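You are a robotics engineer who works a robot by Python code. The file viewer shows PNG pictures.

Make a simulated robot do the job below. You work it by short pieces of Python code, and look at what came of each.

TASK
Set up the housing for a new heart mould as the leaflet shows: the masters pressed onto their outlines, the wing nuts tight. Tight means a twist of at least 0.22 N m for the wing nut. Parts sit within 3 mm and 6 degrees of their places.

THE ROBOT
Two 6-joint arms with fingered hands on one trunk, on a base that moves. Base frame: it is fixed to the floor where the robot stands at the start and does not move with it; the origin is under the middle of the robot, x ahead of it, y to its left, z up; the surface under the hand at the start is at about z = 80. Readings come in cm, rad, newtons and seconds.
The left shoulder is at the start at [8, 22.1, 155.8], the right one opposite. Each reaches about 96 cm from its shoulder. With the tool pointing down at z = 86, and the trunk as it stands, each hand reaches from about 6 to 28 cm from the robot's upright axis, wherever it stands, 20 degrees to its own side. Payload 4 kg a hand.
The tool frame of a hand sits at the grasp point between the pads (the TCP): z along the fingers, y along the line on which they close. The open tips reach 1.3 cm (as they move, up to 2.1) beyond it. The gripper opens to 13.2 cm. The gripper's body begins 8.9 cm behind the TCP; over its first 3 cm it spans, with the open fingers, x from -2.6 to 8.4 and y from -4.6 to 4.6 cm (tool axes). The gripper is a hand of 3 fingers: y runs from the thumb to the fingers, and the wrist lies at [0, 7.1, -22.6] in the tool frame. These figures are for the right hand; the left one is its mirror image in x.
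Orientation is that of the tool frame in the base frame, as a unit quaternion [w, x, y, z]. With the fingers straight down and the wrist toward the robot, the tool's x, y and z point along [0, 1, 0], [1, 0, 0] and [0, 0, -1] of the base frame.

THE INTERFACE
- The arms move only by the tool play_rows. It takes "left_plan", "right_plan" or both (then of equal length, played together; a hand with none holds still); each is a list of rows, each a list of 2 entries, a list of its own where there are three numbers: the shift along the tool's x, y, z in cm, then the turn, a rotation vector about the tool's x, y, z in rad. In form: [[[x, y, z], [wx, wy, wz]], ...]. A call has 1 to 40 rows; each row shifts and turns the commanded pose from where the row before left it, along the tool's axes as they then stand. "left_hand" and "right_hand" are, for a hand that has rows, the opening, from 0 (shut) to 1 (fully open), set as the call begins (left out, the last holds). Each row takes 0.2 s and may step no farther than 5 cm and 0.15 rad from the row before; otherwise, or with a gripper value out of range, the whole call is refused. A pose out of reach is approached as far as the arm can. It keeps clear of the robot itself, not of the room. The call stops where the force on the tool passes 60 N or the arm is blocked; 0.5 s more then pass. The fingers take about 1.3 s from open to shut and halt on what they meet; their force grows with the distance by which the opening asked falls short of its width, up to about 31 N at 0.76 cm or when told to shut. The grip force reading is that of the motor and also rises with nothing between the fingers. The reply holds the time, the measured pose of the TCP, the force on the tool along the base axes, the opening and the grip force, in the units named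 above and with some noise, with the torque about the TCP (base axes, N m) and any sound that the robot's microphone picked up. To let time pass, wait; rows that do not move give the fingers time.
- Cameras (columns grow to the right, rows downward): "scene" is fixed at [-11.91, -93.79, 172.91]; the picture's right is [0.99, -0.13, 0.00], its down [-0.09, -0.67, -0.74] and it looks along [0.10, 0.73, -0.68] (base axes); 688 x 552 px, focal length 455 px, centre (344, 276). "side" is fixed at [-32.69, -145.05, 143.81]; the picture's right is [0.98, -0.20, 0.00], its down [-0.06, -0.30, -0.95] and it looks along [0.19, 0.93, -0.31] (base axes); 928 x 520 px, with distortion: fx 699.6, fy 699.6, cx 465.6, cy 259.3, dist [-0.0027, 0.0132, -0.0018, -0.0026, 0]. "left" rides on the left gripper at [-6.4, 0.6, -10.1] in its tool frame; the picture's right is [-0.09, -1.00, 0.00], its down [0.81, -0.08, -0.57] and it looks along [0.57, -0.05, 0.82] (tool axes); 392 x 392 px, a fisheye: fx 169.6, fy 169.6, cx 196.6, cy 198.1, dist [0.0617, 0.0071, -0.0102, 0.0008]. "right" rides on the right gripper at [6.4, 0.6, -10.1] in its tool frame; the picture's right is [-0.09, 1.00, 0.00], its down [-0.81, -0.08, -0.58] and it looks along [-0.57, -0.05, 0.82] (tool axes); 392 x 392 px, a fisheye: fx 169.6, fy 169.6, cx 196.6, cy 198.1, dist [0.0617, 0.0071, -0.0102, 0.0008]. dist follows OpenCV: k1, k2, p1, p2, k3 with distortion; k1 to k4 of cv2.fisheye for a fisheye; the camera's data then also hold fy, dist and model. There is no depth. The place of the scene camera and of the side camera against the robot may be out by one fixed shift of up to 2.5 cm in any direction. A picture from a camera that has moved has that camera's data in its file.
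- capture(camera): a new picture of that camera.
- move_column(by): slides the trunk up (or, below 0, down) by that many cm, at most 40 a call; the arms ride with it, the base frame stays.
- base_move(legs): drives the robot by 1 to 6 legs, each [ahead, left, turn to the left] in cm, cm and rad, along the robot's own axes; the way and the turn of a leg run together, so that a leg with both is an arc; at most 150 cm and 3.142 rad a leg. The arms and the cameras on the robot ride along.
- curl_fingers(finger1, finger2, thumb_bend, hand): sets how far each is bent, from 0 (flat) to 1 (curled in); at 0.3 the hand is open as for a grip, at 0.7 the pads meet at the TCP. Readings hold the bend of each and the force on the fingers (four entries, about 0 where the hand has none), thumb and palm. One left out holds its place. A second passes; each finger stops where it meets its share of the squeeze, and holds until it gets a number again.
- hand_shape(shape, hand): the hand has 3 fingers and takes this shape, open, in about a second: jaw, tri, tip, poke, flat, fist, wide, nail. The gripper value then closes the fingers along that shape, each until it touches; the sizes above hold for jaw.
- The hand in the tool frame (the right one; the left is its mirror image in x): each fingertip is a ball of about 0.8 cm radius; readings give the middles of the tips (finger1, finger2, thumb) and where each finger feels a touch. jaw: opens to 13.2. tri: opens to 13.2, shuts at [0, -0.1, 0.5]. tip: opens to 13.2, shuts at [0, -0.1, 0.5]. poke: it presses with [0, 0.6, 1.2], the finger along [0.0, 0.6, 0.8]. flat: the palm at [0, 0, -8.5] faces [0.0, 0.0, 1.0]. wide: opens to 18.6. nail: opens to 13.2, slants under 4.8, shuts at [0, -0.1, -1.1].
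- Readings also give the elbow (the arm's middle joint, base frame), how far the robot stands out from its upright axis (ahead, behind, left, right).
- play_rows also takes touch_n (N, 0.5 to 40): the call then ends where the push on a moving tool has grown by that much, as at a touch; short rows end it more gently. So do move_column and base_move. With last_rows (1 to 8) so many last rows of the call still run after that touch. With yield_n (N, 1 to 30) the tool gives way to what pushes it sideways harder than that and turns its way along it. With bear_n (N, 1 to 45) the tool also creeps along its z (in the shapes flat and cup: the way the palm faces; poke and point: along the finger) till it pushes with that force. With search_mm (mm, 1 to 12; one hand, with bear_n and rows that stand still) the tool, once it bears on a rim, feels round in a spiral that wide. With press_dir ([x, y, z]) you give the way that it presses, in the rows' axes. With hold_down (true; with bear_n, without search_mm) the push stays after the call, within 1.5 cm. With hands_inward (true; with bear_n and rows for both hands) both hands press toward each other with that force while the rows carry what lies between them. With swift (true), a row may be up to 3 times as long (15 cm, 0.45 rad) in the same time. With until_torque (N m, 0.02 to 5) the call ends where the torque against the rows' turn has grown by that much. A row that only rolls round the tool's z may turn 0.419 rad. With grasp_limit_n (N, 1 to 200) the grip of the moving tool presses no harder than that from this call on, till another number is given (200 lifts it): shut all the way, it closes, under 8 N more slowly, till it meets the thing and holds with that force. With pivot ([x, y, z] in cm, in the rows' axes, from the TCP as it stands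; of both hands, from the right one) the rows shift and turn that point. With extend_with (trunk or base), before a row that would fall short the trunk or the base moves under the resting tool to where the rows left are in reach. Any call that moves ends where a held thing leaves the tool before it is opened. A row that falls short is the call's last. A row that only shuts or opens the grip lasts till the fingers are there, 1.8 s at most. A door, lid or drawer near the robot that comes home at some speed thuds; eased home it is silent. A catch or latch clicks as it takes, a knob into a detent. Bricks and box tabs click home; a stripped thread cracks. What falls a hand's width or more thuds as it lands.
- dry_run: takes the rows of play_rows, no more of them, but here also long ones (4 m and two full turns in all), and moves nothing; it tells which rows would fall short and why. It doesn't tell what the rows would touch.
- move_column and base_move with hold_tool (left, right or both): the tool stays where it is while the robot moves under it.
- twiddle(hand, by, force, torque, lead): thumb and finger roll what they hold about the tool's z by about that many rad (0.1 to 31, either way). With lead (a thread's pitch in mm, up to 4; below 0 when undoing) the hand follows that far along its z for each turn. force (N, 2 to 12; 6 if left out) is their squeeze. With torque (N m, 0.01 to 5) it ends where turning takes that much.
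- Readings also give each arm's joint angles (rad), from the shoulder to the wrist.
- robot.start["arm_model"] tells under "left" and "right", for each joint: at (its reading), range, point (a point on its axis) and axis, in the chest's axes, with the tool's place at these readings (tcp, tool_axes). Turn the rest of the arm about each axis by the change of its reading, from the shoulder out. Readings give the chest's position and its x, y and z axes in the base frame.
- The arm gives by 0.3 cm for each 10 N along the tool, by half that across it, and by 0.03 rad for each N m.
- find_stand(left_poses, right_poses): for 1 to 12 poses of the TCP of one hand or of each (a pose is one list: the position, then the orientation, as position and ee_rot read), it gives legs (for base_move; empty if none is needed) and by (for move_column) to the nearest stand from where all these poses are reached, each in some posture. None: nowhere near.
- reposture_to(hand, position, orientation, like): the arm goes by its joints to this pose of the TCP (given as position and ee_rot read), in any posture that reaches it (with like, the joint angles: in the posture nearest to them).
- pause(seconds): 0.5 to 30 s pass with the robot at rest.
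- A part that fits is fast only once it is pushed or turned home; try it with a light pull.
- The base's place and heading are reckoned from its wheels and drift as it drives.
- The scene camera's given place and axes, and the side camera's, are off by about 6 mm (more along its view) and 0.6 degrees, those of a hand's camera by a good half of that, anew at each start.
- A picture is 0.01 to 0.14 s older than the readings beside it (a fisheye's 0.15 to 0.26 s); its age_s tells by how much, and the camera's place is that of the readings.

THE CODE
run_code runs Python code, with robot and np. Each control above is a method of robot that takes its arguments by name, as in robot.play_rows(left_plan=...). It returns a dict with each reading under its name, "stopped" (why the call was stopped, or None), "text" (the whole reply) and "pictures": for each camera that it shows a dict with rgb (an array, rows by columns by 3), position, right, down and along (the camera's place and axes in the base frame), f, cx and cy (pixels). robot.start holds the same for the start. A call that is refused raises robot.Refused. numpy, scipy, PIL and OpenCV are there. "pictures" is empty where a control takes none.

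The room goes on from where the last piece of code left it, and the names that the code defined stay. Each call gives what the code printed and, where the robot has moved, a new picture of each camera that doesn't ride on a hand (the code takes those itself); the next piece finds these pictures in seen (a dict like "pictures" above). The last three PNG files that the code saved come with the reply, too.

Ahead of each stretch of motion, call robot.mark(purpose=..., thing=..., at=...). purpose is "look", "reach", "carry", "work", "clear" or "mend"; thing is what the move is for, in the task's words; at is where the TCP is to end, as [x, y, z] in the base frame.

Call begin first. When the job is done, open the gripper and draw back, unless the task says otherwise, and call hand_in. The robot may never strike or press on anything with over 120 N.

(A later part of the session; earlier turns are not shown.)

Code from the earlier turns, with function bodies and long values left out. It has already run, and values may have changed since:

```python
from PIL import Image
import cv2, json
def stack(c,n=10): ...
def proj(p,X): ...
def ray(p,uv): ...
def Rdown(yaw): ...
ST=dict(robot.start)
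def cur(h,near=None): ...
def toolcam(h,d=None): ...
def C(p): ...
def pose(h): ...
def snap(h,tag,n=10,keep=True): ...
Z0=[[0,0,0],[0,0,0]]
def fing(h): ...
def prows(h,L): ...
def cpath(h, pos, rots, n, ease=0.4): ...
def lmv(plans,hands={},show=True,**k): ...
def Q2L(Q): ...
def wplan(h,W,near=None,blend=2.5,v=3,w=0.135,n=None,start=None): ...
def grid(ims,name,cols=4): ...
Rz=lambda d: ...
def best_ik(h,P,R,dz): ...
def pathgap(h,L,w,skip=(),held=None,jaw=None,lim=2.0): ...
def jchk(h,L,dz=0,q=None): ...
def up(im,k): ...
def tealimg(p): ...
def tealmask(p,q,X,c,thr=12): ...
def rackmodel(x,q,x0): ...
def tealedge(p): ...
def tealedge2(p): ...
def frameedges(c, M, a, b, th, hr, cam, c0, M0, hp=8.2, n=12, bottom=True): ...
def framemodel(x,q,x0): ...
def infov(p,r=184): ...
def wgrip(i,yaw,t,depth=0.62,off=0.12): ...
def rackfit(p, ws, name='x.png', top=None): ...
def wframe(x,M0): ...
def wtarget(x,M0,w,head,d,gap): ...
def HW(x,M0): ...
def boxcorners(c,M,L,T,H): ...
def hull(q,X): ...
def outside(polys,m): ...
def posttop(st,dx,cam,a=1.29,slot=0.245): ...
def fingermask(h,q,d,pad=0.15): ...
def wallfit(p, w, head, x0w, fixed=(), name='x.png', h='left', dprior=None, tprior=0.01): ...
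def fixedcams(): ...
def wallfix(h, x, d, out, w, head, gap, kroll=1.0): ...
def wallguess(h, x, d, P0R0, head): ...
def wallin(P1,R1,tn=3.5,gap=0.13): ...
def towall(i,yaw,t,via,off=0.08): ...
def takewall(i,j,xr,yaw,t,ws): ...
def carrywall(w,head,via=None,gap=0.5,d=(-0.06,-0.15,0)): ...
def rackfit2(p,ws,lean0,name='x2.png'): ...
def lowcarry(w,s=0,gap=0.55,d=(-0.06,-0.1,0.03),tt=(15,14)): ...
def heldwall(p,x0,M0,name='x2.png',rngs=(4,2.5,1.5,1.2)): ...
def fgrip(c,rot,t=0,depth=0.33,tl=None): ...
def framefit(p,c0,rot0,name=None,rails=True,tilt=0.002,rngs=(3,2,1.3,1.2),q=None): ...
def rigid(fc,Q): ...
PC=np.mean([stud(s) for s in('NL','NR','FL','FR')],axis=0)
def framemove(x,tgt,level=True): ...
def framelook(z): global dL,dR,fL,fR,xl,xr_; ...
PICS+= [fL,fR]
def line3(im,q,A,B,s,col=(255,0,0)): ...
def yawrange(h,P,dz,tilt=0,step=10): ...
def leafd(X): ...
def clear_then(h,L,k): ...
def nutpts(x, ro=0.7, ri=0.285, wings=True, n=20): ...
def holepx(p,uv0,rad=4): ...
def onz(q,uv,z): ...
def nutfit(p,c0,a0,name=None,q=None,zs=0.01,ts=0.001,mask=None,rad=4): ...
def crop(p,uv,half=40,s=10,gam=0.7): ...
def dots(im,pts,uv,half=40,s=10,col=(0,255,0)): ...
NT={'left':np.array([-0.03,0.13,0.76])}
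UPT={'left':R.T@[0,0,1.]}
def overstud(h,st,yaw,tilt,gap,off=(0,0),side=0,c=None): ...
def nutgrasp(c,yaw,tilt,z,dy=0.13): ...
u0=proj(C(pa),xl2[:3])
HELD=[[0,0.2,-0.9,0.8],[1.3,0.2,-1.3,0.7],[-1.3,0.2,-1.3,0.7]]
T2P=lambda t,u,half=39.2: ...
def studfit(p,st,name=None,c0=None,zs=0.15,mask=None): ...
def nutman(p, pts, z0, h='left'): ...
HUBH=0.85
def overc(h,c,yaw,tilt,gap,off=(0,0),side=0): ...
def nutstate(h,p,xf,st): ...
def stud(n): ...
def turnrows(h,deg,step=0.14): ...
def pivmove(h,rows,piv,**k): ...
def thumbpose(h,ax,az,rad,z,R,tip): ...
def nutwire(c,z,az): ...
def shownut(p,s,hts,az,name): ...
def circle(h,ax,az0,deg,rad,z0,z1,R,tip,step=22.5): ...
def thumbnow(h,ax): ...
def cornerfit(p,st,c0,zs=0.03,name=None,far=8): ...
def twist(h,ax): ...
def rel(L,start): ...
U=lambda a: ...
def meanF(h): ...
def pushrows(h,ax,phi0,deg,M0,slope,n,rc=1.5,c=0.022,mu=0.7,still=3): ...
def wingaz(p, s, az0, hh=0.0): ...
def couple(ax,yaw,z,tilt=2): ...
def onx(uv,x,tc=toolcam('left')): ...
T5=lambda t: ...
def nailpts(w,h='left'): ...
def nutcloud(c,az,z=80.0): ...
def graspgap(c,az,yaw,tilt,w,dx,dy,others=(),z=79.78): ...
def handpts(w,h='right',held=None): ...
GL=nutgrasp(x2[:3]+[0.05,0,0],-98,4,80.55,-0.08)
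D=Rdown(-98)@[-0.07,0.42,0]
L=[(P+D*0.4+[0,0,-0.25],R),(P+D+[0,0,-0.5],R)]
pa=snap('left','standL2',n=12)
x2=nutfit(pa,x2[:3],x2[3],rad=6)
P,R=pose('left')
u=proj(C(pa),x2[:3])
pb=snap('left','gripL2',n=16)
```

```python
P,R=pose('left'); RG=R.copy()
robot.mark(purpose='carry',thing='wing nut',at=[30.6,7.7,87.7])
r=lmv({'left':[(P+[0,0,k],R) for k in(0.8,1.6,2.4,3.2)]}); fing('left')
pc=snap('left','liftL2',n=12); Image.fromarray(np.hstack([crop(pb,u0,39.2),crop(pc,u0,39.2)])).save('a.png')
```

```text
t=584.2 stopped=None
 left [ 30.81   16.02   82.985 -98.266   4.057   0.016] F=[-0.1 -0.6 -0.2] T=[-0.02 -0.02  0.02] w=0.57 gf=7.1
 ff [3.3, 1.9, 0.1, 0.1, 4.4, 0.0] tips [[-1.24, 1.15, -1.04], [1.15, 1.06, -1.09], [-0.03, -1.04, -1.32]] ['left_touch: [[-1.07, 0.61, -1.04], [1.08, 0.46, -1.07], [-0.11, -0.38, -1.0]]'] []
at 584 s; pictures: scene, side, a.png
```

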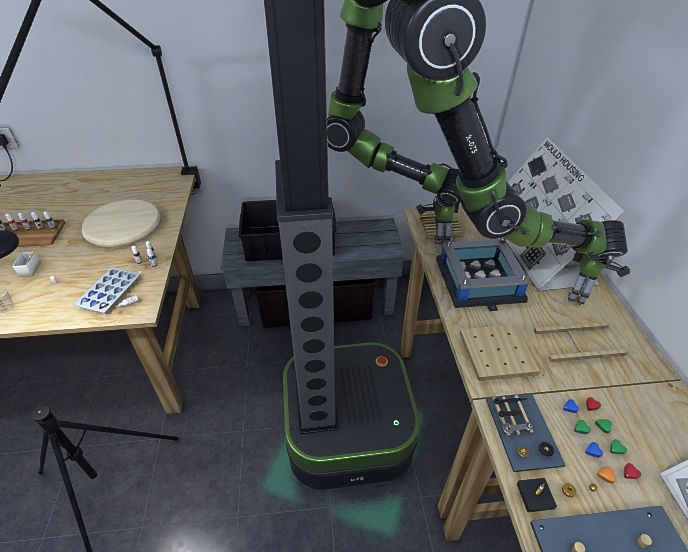

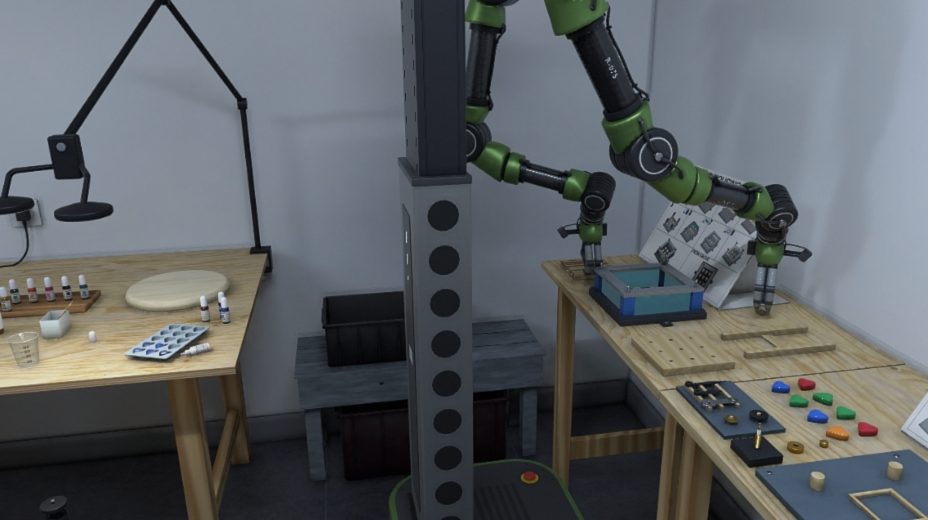

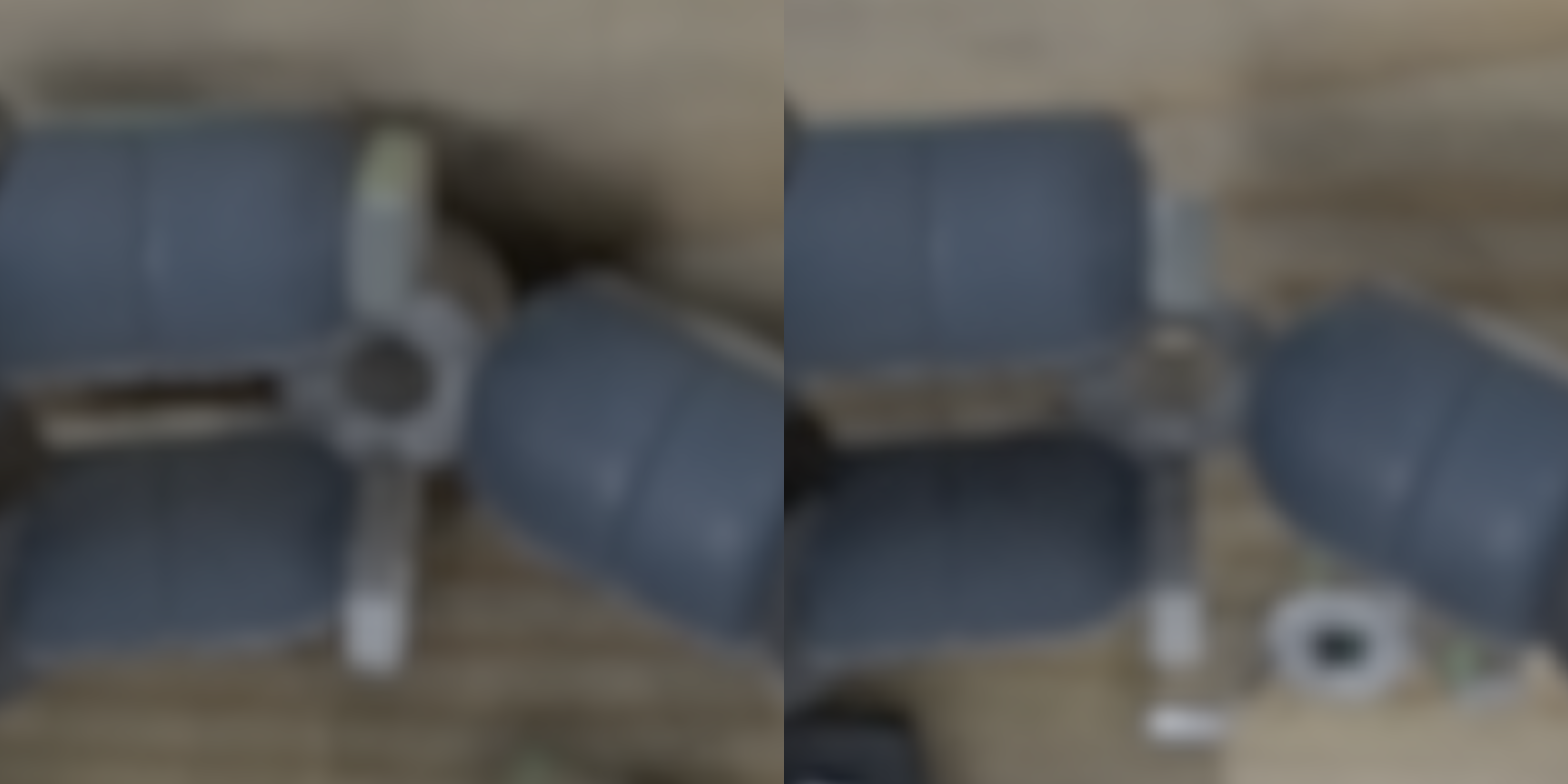

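```python
NT['left']=np.array([-0.1,0.24,-1.02]); Y0=-135; SC=np.r_[stud('NL'),88.8]
H=overc('left',SC,Y0,-4,1.1,(0,0.7)); c=cur('left')
Q=wplan('left',[np.r_[c[0],c[1]+0.3,88.5,-103,3,0],np.r_[30.5,12,90.8,-118,0,0],np.r_[H[0][:2]+[0.2,1.2],90.8,-131,-3,0],np.r_[H[0],Y0,-4,0]],v=3)
L=Q2L(Q); ok=jchk('left',L); g=pathgap('left',L,0.55,held=HELD); print(g)
jchk('left',[overc('left',SC,y,-4.5,-1) for y in range(Y0,-200,-5)],q=best_ik('left',*H,0)[1])
if ok and min(list(g.values())+[9])>0.5:
    r=lmv({'left':L+L[-1:]*2}); fing('left')
    pl=snap('left','hovStNL',n=16); Image.fromarray(np.hstack([up(pl['rgb'],2),crop(pl,u0,39.2)])).save('a.png')
    xf=framefit(pl,np.r_[38.62,-0.65,87.25],-1.4,None,rails=False); print(xf[:2]+Rz(xf[5])[:2,:2]@[-8.2,8.2],xf[2]); xs=studfit(pl,'NL','b.png',c0=np.r_[stud('NL'),xf[2]+1.57],zs=0.03)
```

```text
left n 8 bad [] margins [0.958 0.797 0.671 2.104 0.311 1.55 ] end [-0.91  -0.304  1.824 -0.759 -1.621 -1.447] dq 0.09
{'fL': 1.8, 'fN': 1.8, 'rodNL': 0.6}
left n 13 bad [] margins [0.975 0.664 0.683 2.081 0.443 0.556] end [-0.711 -0.488  1.883 -0.471 -0.73  -2.446] dq 0.15
t=586.5 stopped=None
 left [  30.424    7.351   89.654 -134.904   -4.064   -0.006] F=[ 0.5 -0.2  0.4] T=[-0.01  0.02 -0.02] w=0.58 gf=7.1
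 ff [3.3, 1.7, 0.1, 0.0, 4.0, 0.0] tips [[-1.24, 1.15, -1.04], [1.15, 1.06, -1.09], [-0.03, -1.04, -1.32]] ['left_touch: [[-1.07, 0.58, -1.01], [1.19, 0.36, -1.06], [-0.03, -0.39, -0.86]]'] []
fit [38.66  -0.62  87.184  0.     0.006 -1.029] n [92] med px 0.2 in 0.9
[30.608  7.726] 87.18372347400692
fit [30.639  7.692 88.751] n [28] med px 0.14 in 0.93
at 586 s; pictures: scene, side, a.png, b.png
```

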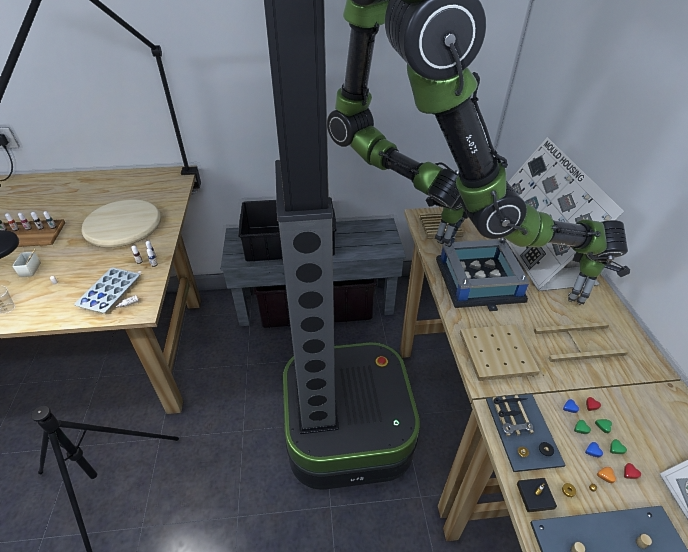

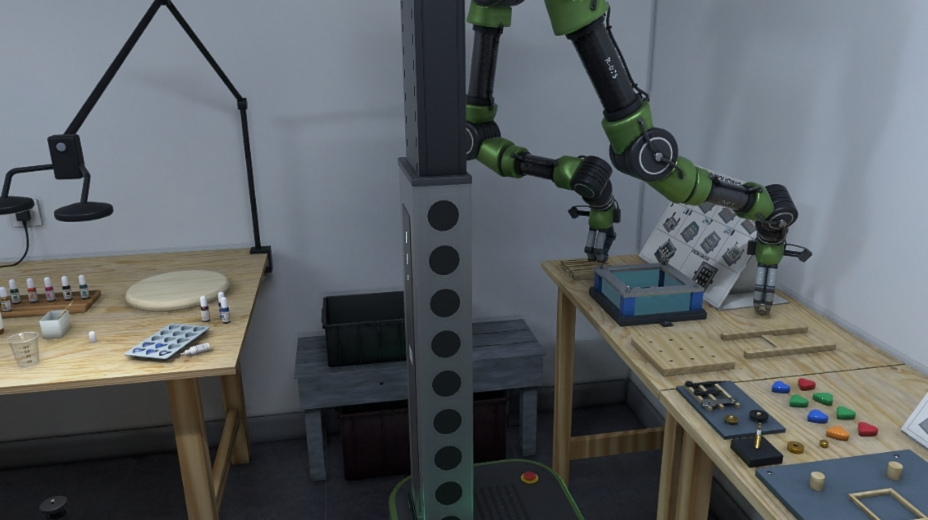

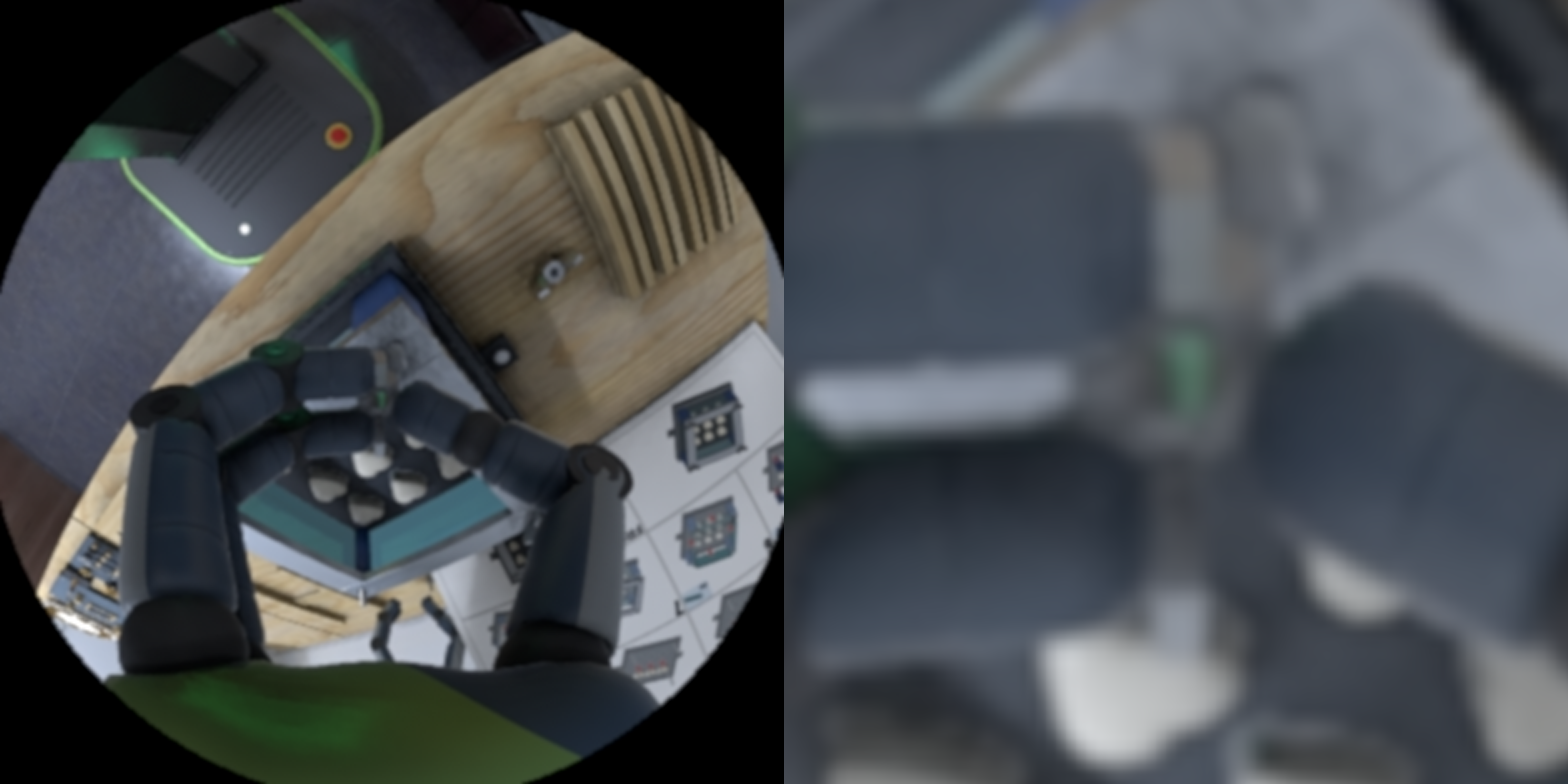

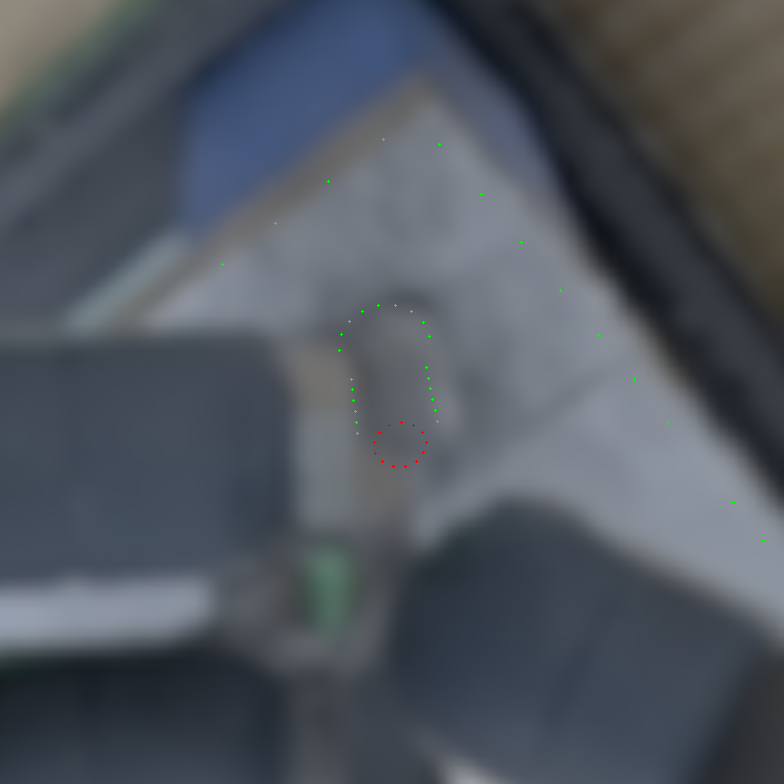

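```python
xf=framefit(pl,np.r_[38.62,-0.45,87.2],-1.34,'a.png',rails=False,tilt=0.0005); sN=np.r_[xf[:2]+Rz(xf[5])[:2,:2]@[-8.2,8.2],xf[2]]; print(sN)
xs=studfit(pl,'NL','b.png',c0=np.r_[30.6,7.9,xf[2]+1.57],zs=0.03); print(cornerfit(pl,'NL',np.r_[30.6,7.9,xf[2]]))
for p_,pts in((pb,[(387,377),(386,257),(376,632)]),(pc,[(389,378),(398,250),(390,627)]),(pl,[(392,378),(401,250),(396,622)])): nutman(p_,T2P(pts,u0),-1.03)
```

```text
fit [38.535 -0.524 87.228 -0.     0.    -1.396] n [93] med px 0.24 in 0.89
[30.537  7.873 87.228]
fit [30.615  7.941 88.801] n [35] med px 0.41 in 0.8
fit [30.639  7.997 87.226] n [22] med px 0.24 in 0.86
[30.639  7.997 87.226]
hub [-0.087  0.255 -1.053] rot deg [ 0.953 -0.136 -2.347] res [-0.   0.7  0.  -0.2  0.  -0.5 -0.2 -0.1]
hub [-0.101  0.244 -1.036] rot deg [-3.683  0.409 -2.854] res [ 0.  -0.2 -0.   0.1 -0.  -0.  -0.1  0.2]
hub [-0.098  0.225 -1.01 ] rot deg [-4.352  0.046 -3.31 ] res [-0.  -0.5  0.   0.1  0.   0.4  0.2  0. ]
at 586 s; pictures: a.png, b.png
```

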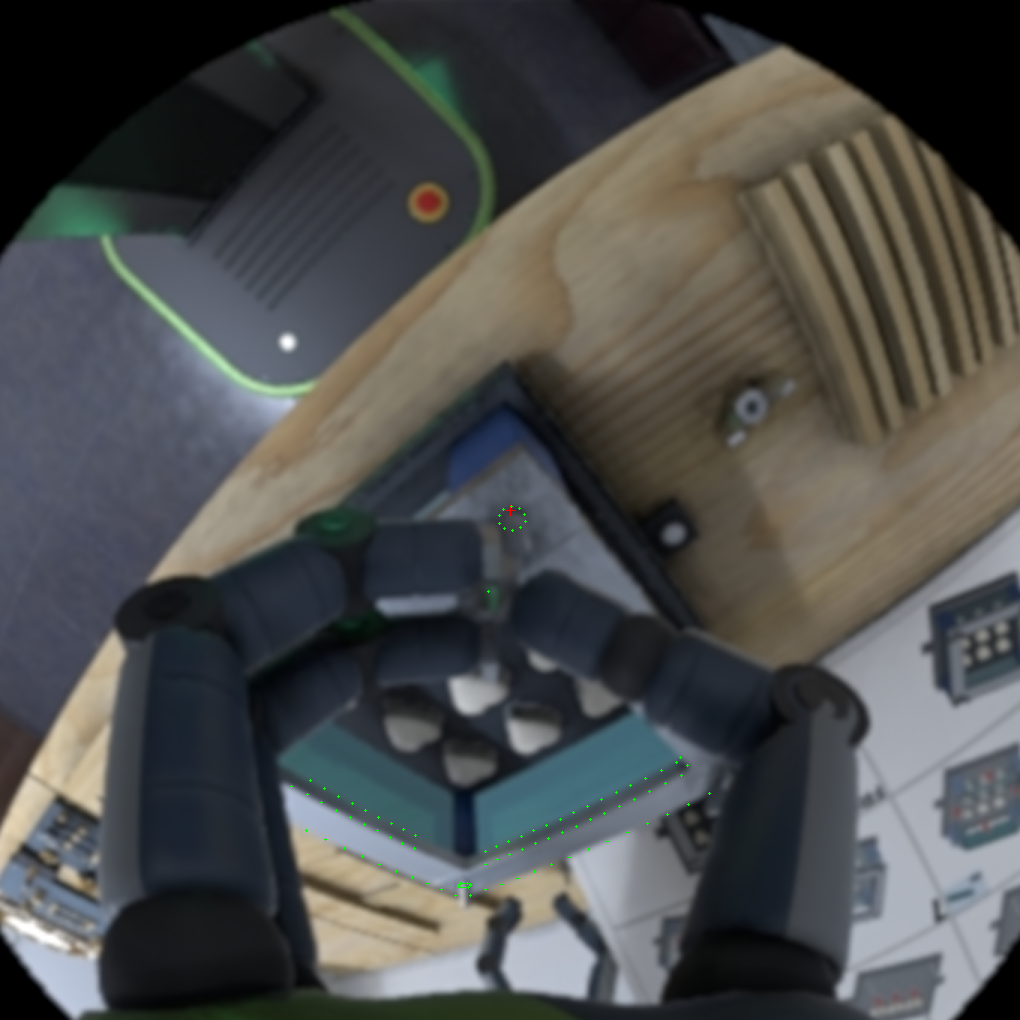

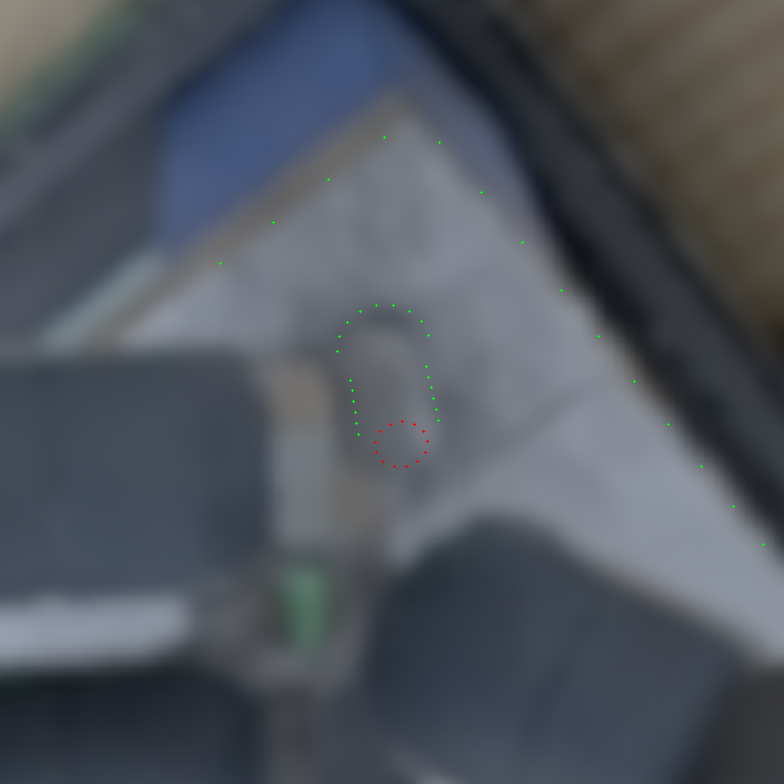

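```python
NT['left']=np.array([-0.09,0.225,-1.02]); al=np.radians(-1.5); UPT['left']=np.array([0,np.sin(al),-np.cos(al)]); SC=np.array([30.635,7.865,88.8]); TL=-1.5
G_=overc('left',SC,Y0,TL,0.35); L=cpath('left',[(0.65,G_[0]+[0,0,0.35]),(1,G_[0])],[(0.8,G_[1]),(1,G_[1])],3); xf0=xf.copy(); sN0=sN.copy()
r=lmv({'left':L+L[-1:]*2}); fing('left')
pl=snap('left','hovStNL2',n=12); Image.fromarray(crop(pl,u0,39.2)).save('a.png')
def track_off(p,xf0,st):
    xf=framefit(p,xf0[:3],xf0[5],None,rails=False,tilt=0.0005); sx,sy=np.sign(stud(st)-PC); f=lambda x:np.r_[x[:2]+Rz(x[5])[:2,:2]@[sx*8.2,sy*8.2],x[2]]; return f(xf)-f(xf0)
d=track_off(pl,xf0,'NL'); P,R=pose('left'); print('stud shift',d,'nut bottom - tip',P+R@(NT['left']-HUBH*UPT['left'])-SC-d)
```

```text
t=587.4 stopped=stopped in row 3 (left hand): the held thing left the tool; the commanded pose is now the measured one
 left [  30.835    7.803   89.564 -134.793   -2.713    0.037] F=[ 0.5 -0.5  1.4] T=[ 0.01  0.02 -0.03] w=0.00 gf=4.6
 ff [0.0, 0.1, 0.1, 0.0, 0.3, 0.0] tips [[-1.2, 0.57, -1.05], [1.22, 0.6, -1.07], [-0.01, -0.72, -1.22]] [] []
fit [38.732 -0.668 87.256  0.     0.    -1.537] n [88] med px 0.22 in 0.93
stud shift [ 0.218 -0.124  0.028] nut bottom - tip [-0.261 -0.055  0.895]
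at 587 s; pictures: scene, side, a.png
```

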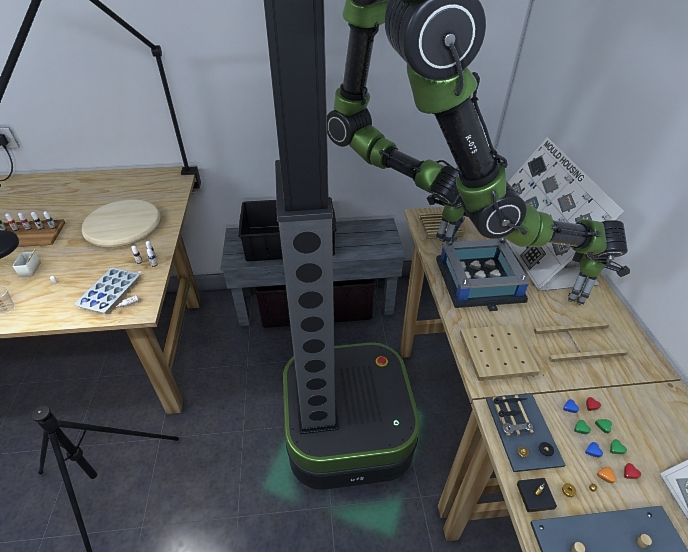

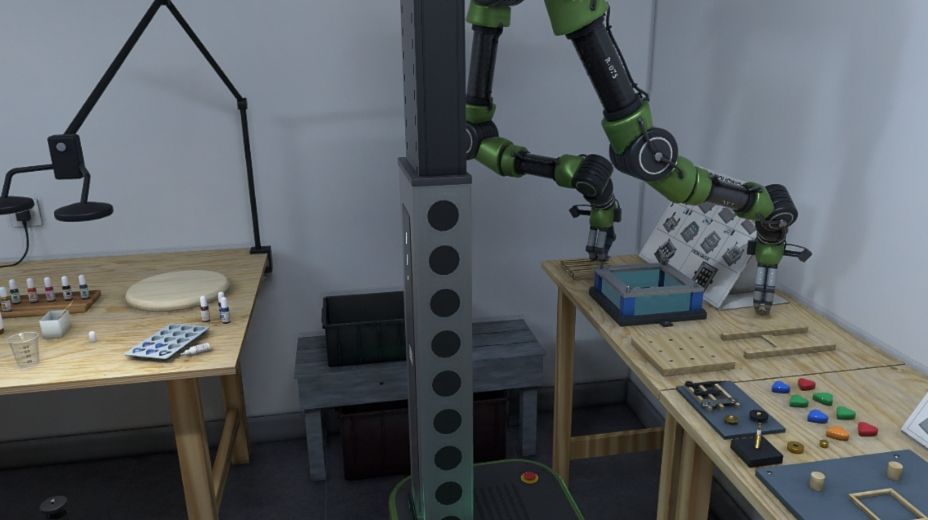

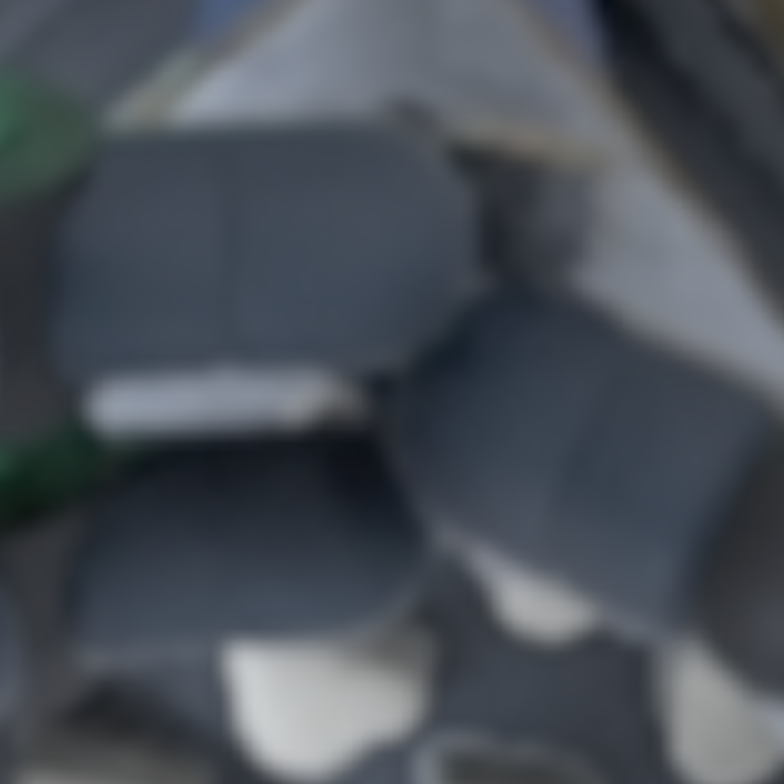

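```python
pl=snap('left','dropNL',n=20); f=fixedcams()
Image.fromarray(np.hstack([up(pl['rgb'],2),crop(pl,u0+[5,-15],39.2,gam=0.6)])).save('a.png')
A=crop(f[0],proj(C(f[0]),np.r_[stud('NL'),88.5]),20,20); B=crop(f[1],proj(C(f[1]),np.r_[stud('NL'),88.5]),20,20); Image.fromarray(np.hstack([A,B])).save('b.png')
pr=snap('right','far',n=20,keep=False); print(proj(C(pr),np.r_[stud('NL'),88.5])); Image.fromarray(crop(pr,proj(C(pr),np.r_[stud('NL'),88.5]),30,12)).save('c.png')
print([l for l in r['text'].split('\n') if 'heard' in l or 'sound' in l])
```

```text
[213.284 342.622]
[]
at 587 s; pictures: a.png, b.png, c.png
```

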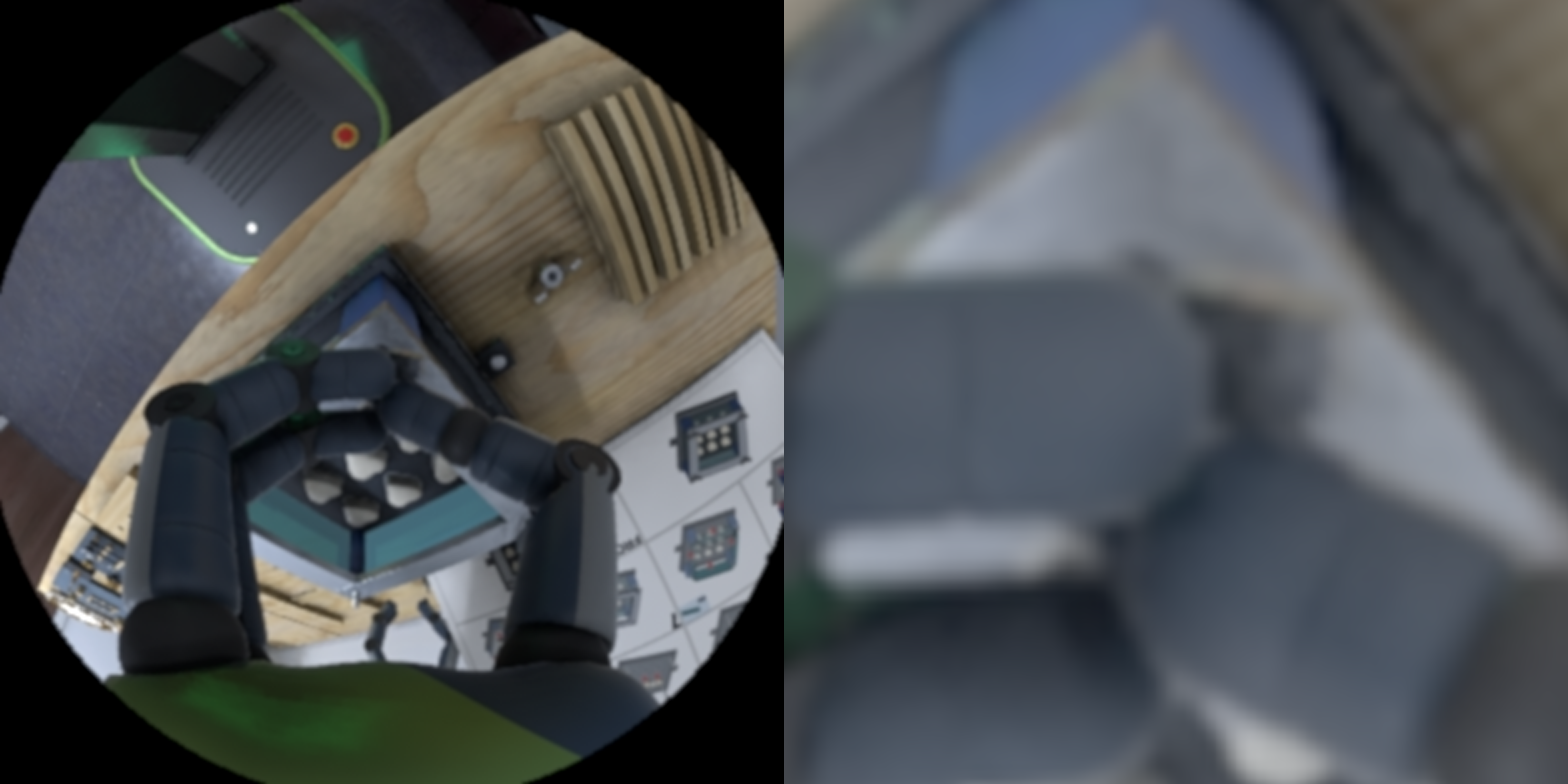

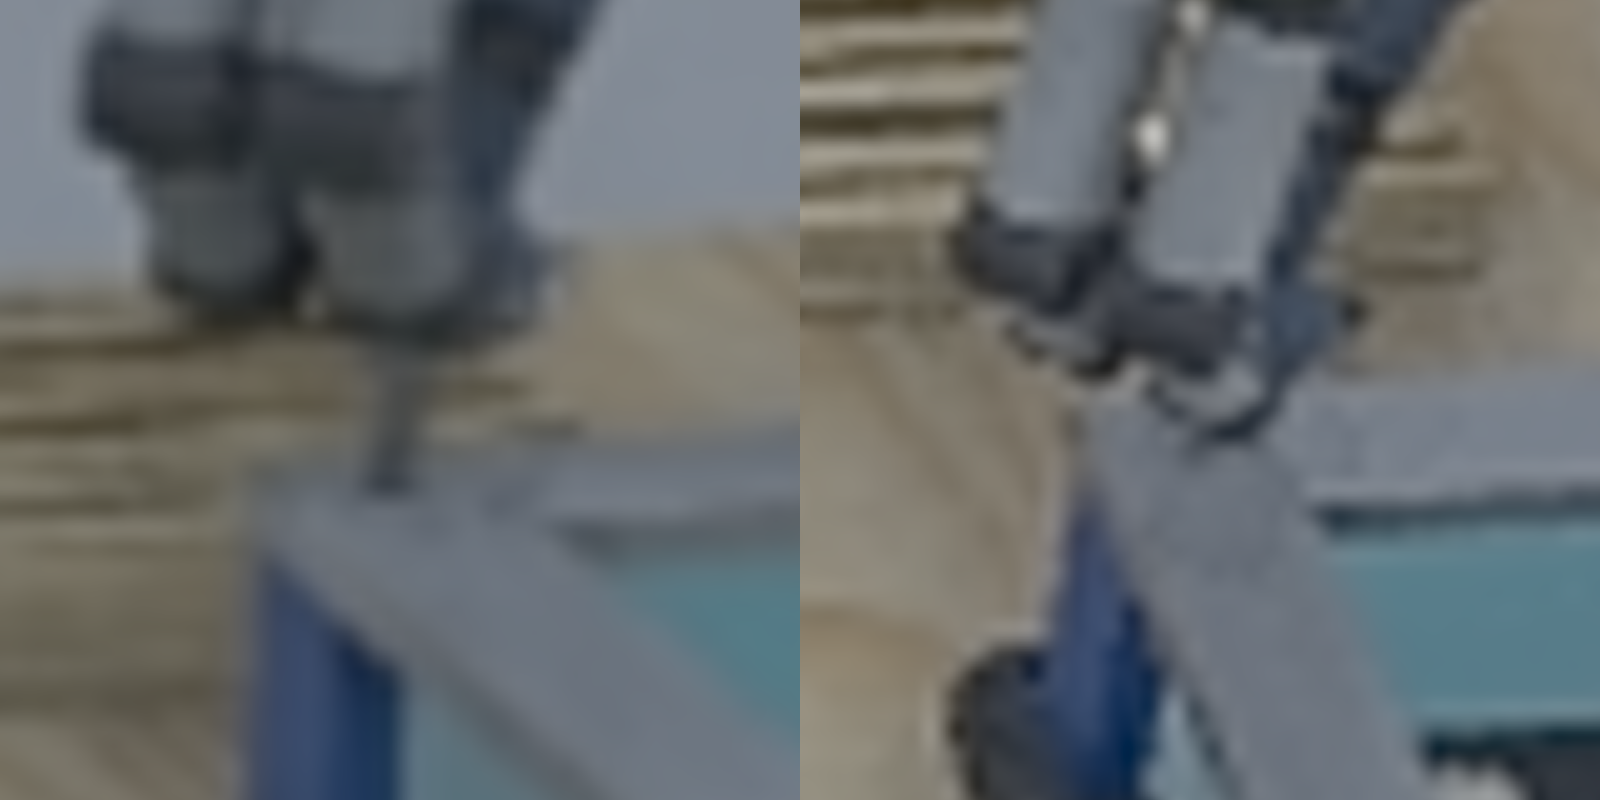

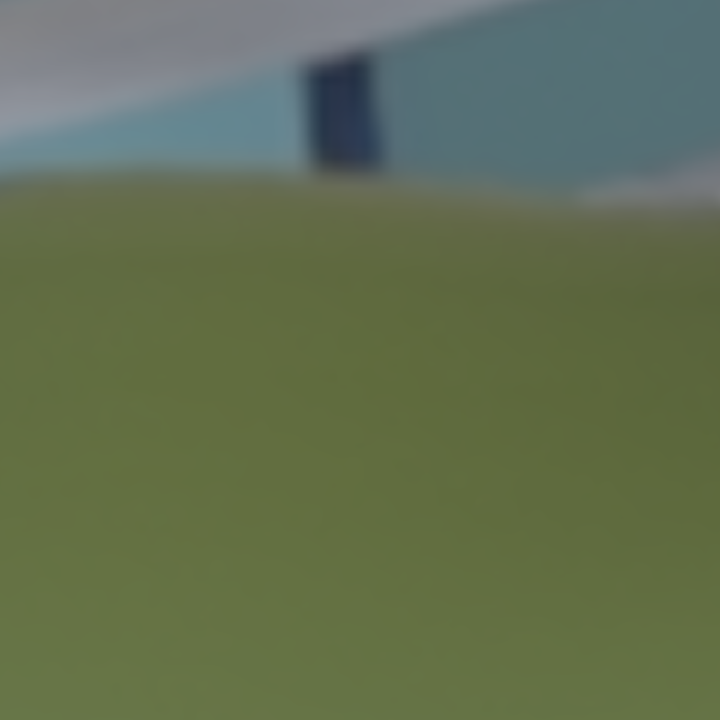

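```python
fs=stack('side',40); fs['tag']='side'; fc=stack('scene',40); fc['tag']='scene'
P,R=pose('left'); H=nailpts(-0.45); X=H[:,:3]@R.T+P; ims=[]
for p_ in(fs,fc):
    q=C(p_); u=proj(q,np.r_[30.8,7.8,89.3]); im=crop(p_,u,14,28,gam=1.0).astype(float); im=np.clip((im-im.min())/(im.max()-im.min())*255,0,255).astype(np.uint8); o=im.copy()
    for x,rr in zip(X,H[:,3]):
        if x[2]<93: c=(proj(q,x)-u+14)*28; cv2.circle(o,(int(c[0]),int(c[1])),int(28*q['f']*rr/np.dot(x-q['position'],q['along'])),(255,255,0),1)
    dots(o,proj(q,np.array([[30.7,7.8,z] for z in np.linspace(87.25,88.8,12)])),u,14,28,(255,0,0)); ims+=[im,o]
grid(ims,'a.png',2)
pl=snap('left','dropNL2',n=40); im=crop(pl,u0+[5,-8],22,20,gam=1.0).astype(float); im=np.clip((im-25)/(130-25)*255,0,255).astype(np.uint8); Image.fromarray(im).save('b.png')
print(ST['left_finger forces'],ST['left_contact_force'],[l for l in ST['text'].split('\n') if l.startswith('left')])
print(robot.capture(camera='left')['text'][:1500])
```

```text
[0.0, 0.1, 0.1, 0.0, 0.3, 0.0] [0.5, -0.5, 1.4] ['left_position: [30.95, 7.86, 89.56]', 'left_ee_rot: [-0.022, 0.924, -0.381, 0.009]', 'left_contact_force: [0.5, -0.5, 1.4]', 'left_wrist_torque: [0.01, 0.02, -0.03]', 'left_width: 0.0', 'left_finger_force: 4.6', 'left_shape: nail', 'left_bend: [0.75, 0.75, 0.6]', 'left_finger forces: [0.0, 0.1, 0.1, 0.0, 0.3, 0.0]', 'left_fingertips: [[-1.2, 0.57, -1.05], [1.22, 0.6, -1.07], [-0.01, -0.72, -1.22]]', 'left_joint angles: [-0.869, -0.309, 0.0, 1.826, -0.742, -1.588, -1.47]', 'left_elbow: [2.95, 28.27, 117.51]', "left joints allow a turn about the tool's z of: [1.222, -0.698]"]
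taken
at 587 s; pictures: a.png, b.png
```

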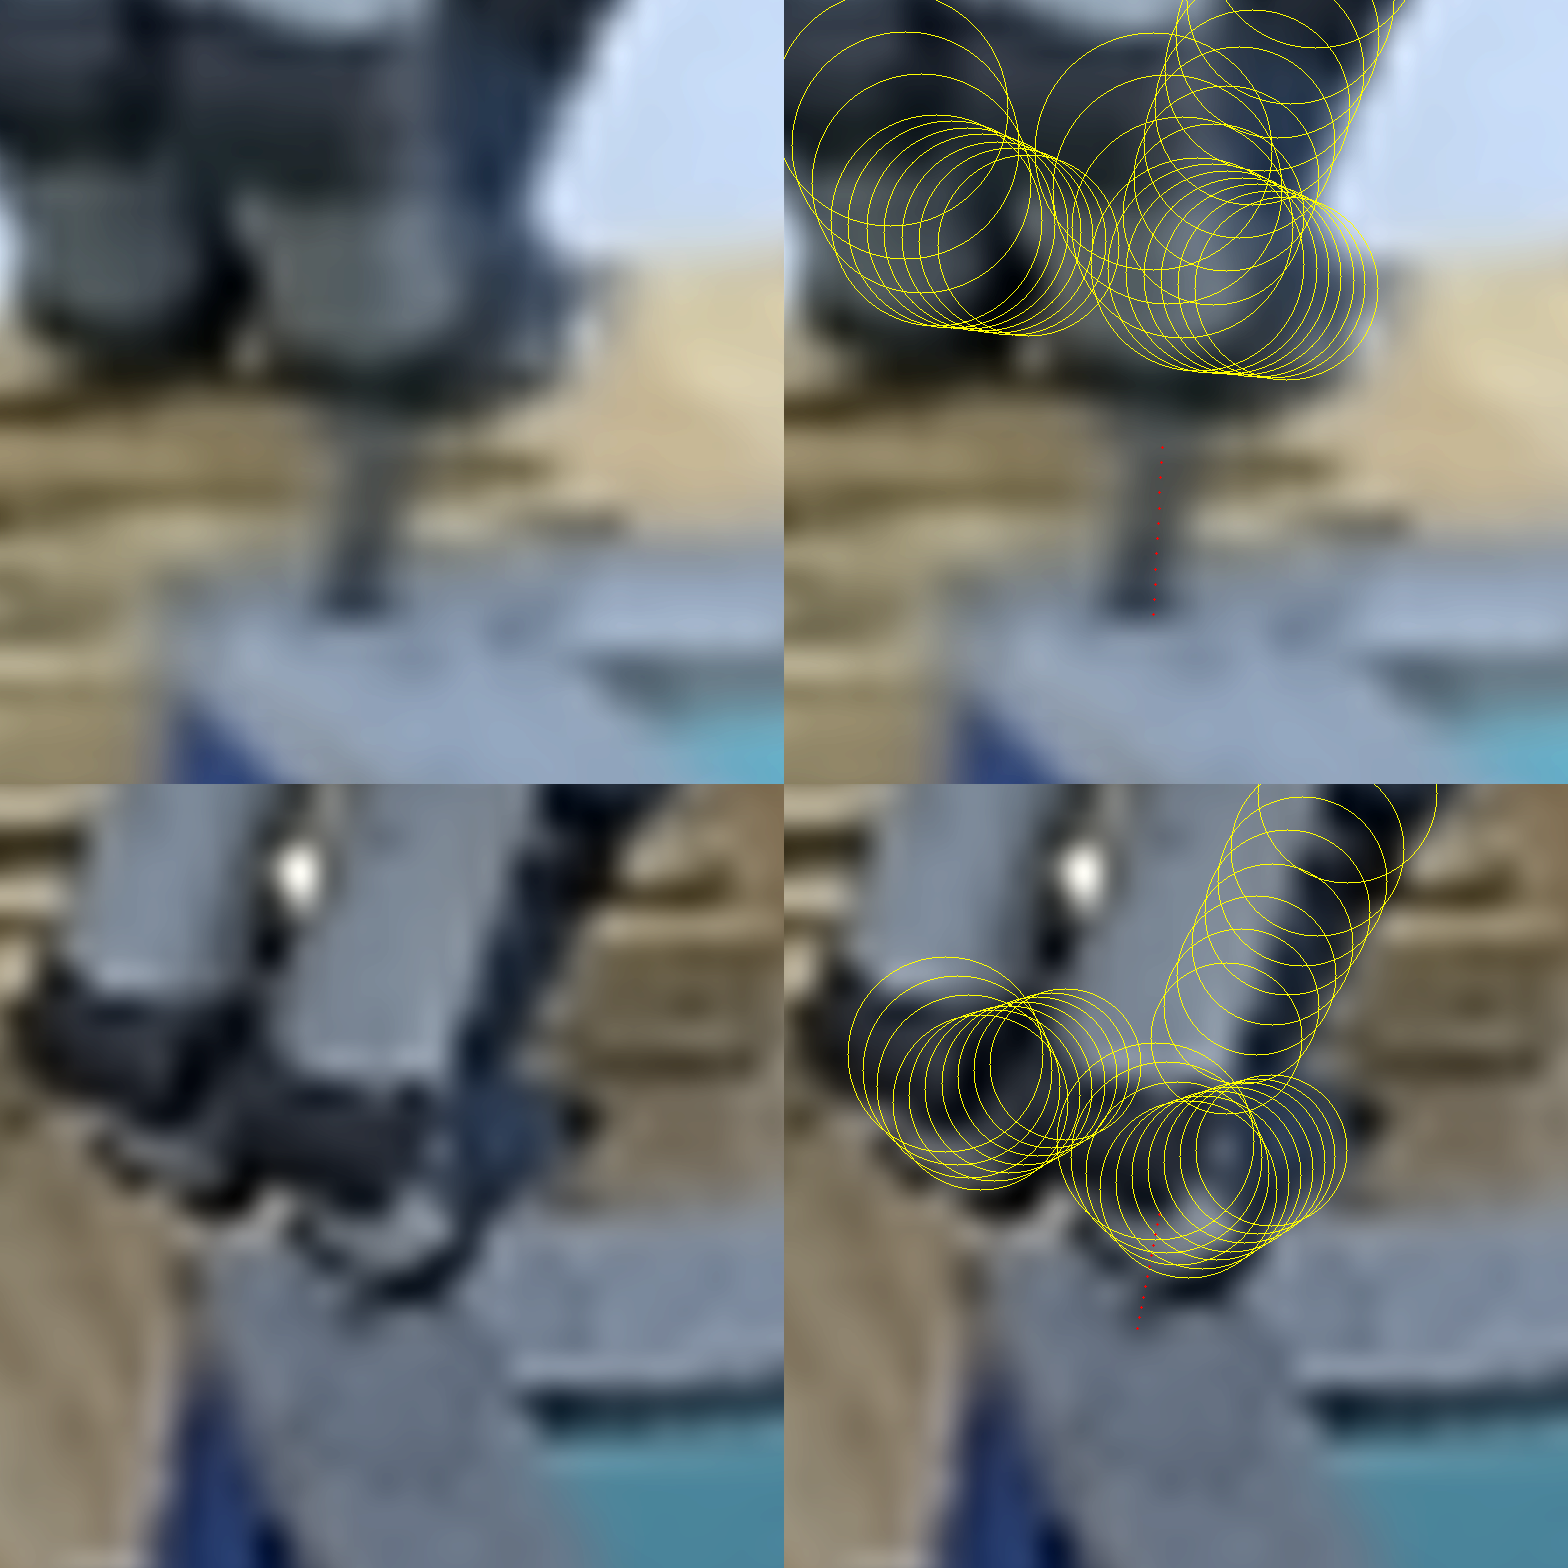

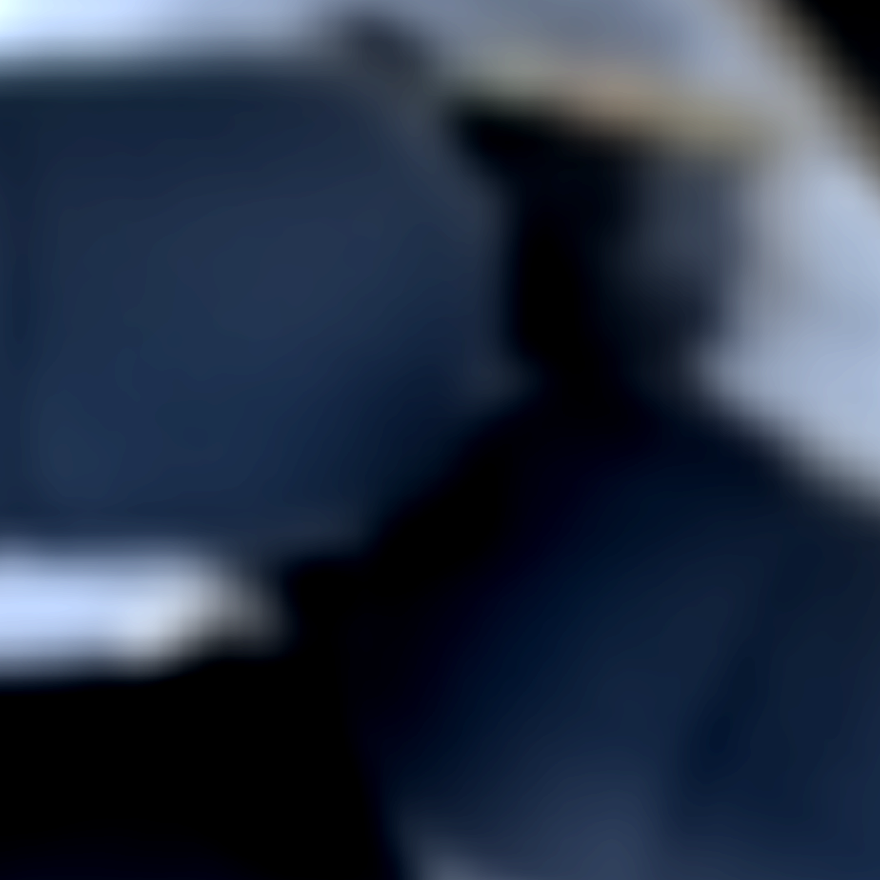

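```python
pt=[p for p in PICS if p['tag']=='tightFL3'][0]; qt=C(pt); st_=np.array([47.046,7.269,87.244]); ut=proj(qt,st_+[0,0,1.3])
def onplane(q,uv,c,n): d=ray(q,uv); return q['position']+d*((c-q['position'])@n)/(d@n)
a=np.radians(324.5); e=np.array([np.cos(a),np.sin(a),0]); n=np.array([-np.sin(a),np.cos(a),0]); sg=np.sign((qt['position']-st_)@n)
for t in[(275,140),(343,72),(425,100),(395,195),(345,205)]:
    X=onplane(qt,ut+np.array(t)/10-30,st_+0.16*sg*n,n)-st_; print(t,round(X@e,2),round(X[2],2))
WO=np.array([[0.72,0.15],[1.8,0.8],[1.82,1.72],[1.05,1.72],[0.72,0.88]])
def nutmesh():
    a=np.linspace(0,2*np.pi,36); X=[np.c_[r*np.cos(a),r*np.sin(a),0*a+k] for k in(0,0.88) for r in(0.72,0.3)]
    W=np.vstack([np.linspace(WO[i],WO[i+1],8) for i in range(len(WO)-1)])
    for sg in(1,-1):
        for v in(0.16,-0.16): X.append(np.c_[sg*W[:,0],v+0*W[:,0],W[:,1]])
    return np.vstack(X)
tc=toolcam('left'); T20=lambda t:u0+[5,-8]+np.array(t,float)/20-22
for lab,t in(('A',(470,95)),('B',(775,155)),('C',(700,385)),('glint',(200,610)),('stud base',(385,30))):
    d=ray(tc,T20(t)); print(lab,[np.round(tc['position']+d*(z-tc['position'][2])/d[2],2) for z in(-0.3,0.1,0.5)])
P,R=pose('left'); sd_=SC+track_off(pl,xf0,'NL'); print('stud top in tool',R.T@(sd_-P),'base',R.T@(sd_-[0,0,1.57]-P)); print(cornerfit(pl,'NL',sd_-[0,0,1.57],name='a.png'),sd_)
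```

```text
(275, 140) 0.85 0.34
(343, 72) 1.58 0.7
(425, 100) 1.76 1.65
(395, 195) 1.1 1.84
(345, 205) 0.81 1.42
A [array([-1.44, -0.07, -0.3 ]), array([-1.24, -0.09,  0.1 ]), array([-1.03, -0.11,  0.5 ])]
B [array([-1.32, -1.06, -0.3 ]), array([-1.11, -1.12,  0.1 ]), array([-0.89, -1.18,  0.5 ])]
C [array([-0.43, -0.93, -0.3 ]), array([-0.18, -0.98,  0.1 ]), array([ 0.07, -1.04,  0.5 ])]
glint [array([ 0.64,  0.69, -0.3 ]), array([0.94, 0.7 , 0.1 ]), array([1.23, 0.71, 0.5 ])]
stud base [array([-1.65,  0.21, -0.3 ]), array([-1.45,  0.21,  0.1 ]), array([-1.25,  0.2 ,  0.5 ])]
fit [38.731 -0.672 87.252  0.     0.    -1.49 ] n [88] med px 0.23 in 0.93
stud top in tool [0.057 0.08  0.737] base [0.056 0.154 2.305]
fit [30.711  7.757 87.254] n [17] med px 0.14 in 0.88
[30.711  7.757 87.254] [30.845  7.73  88.824]
at 587 s; pictures: a.png
```

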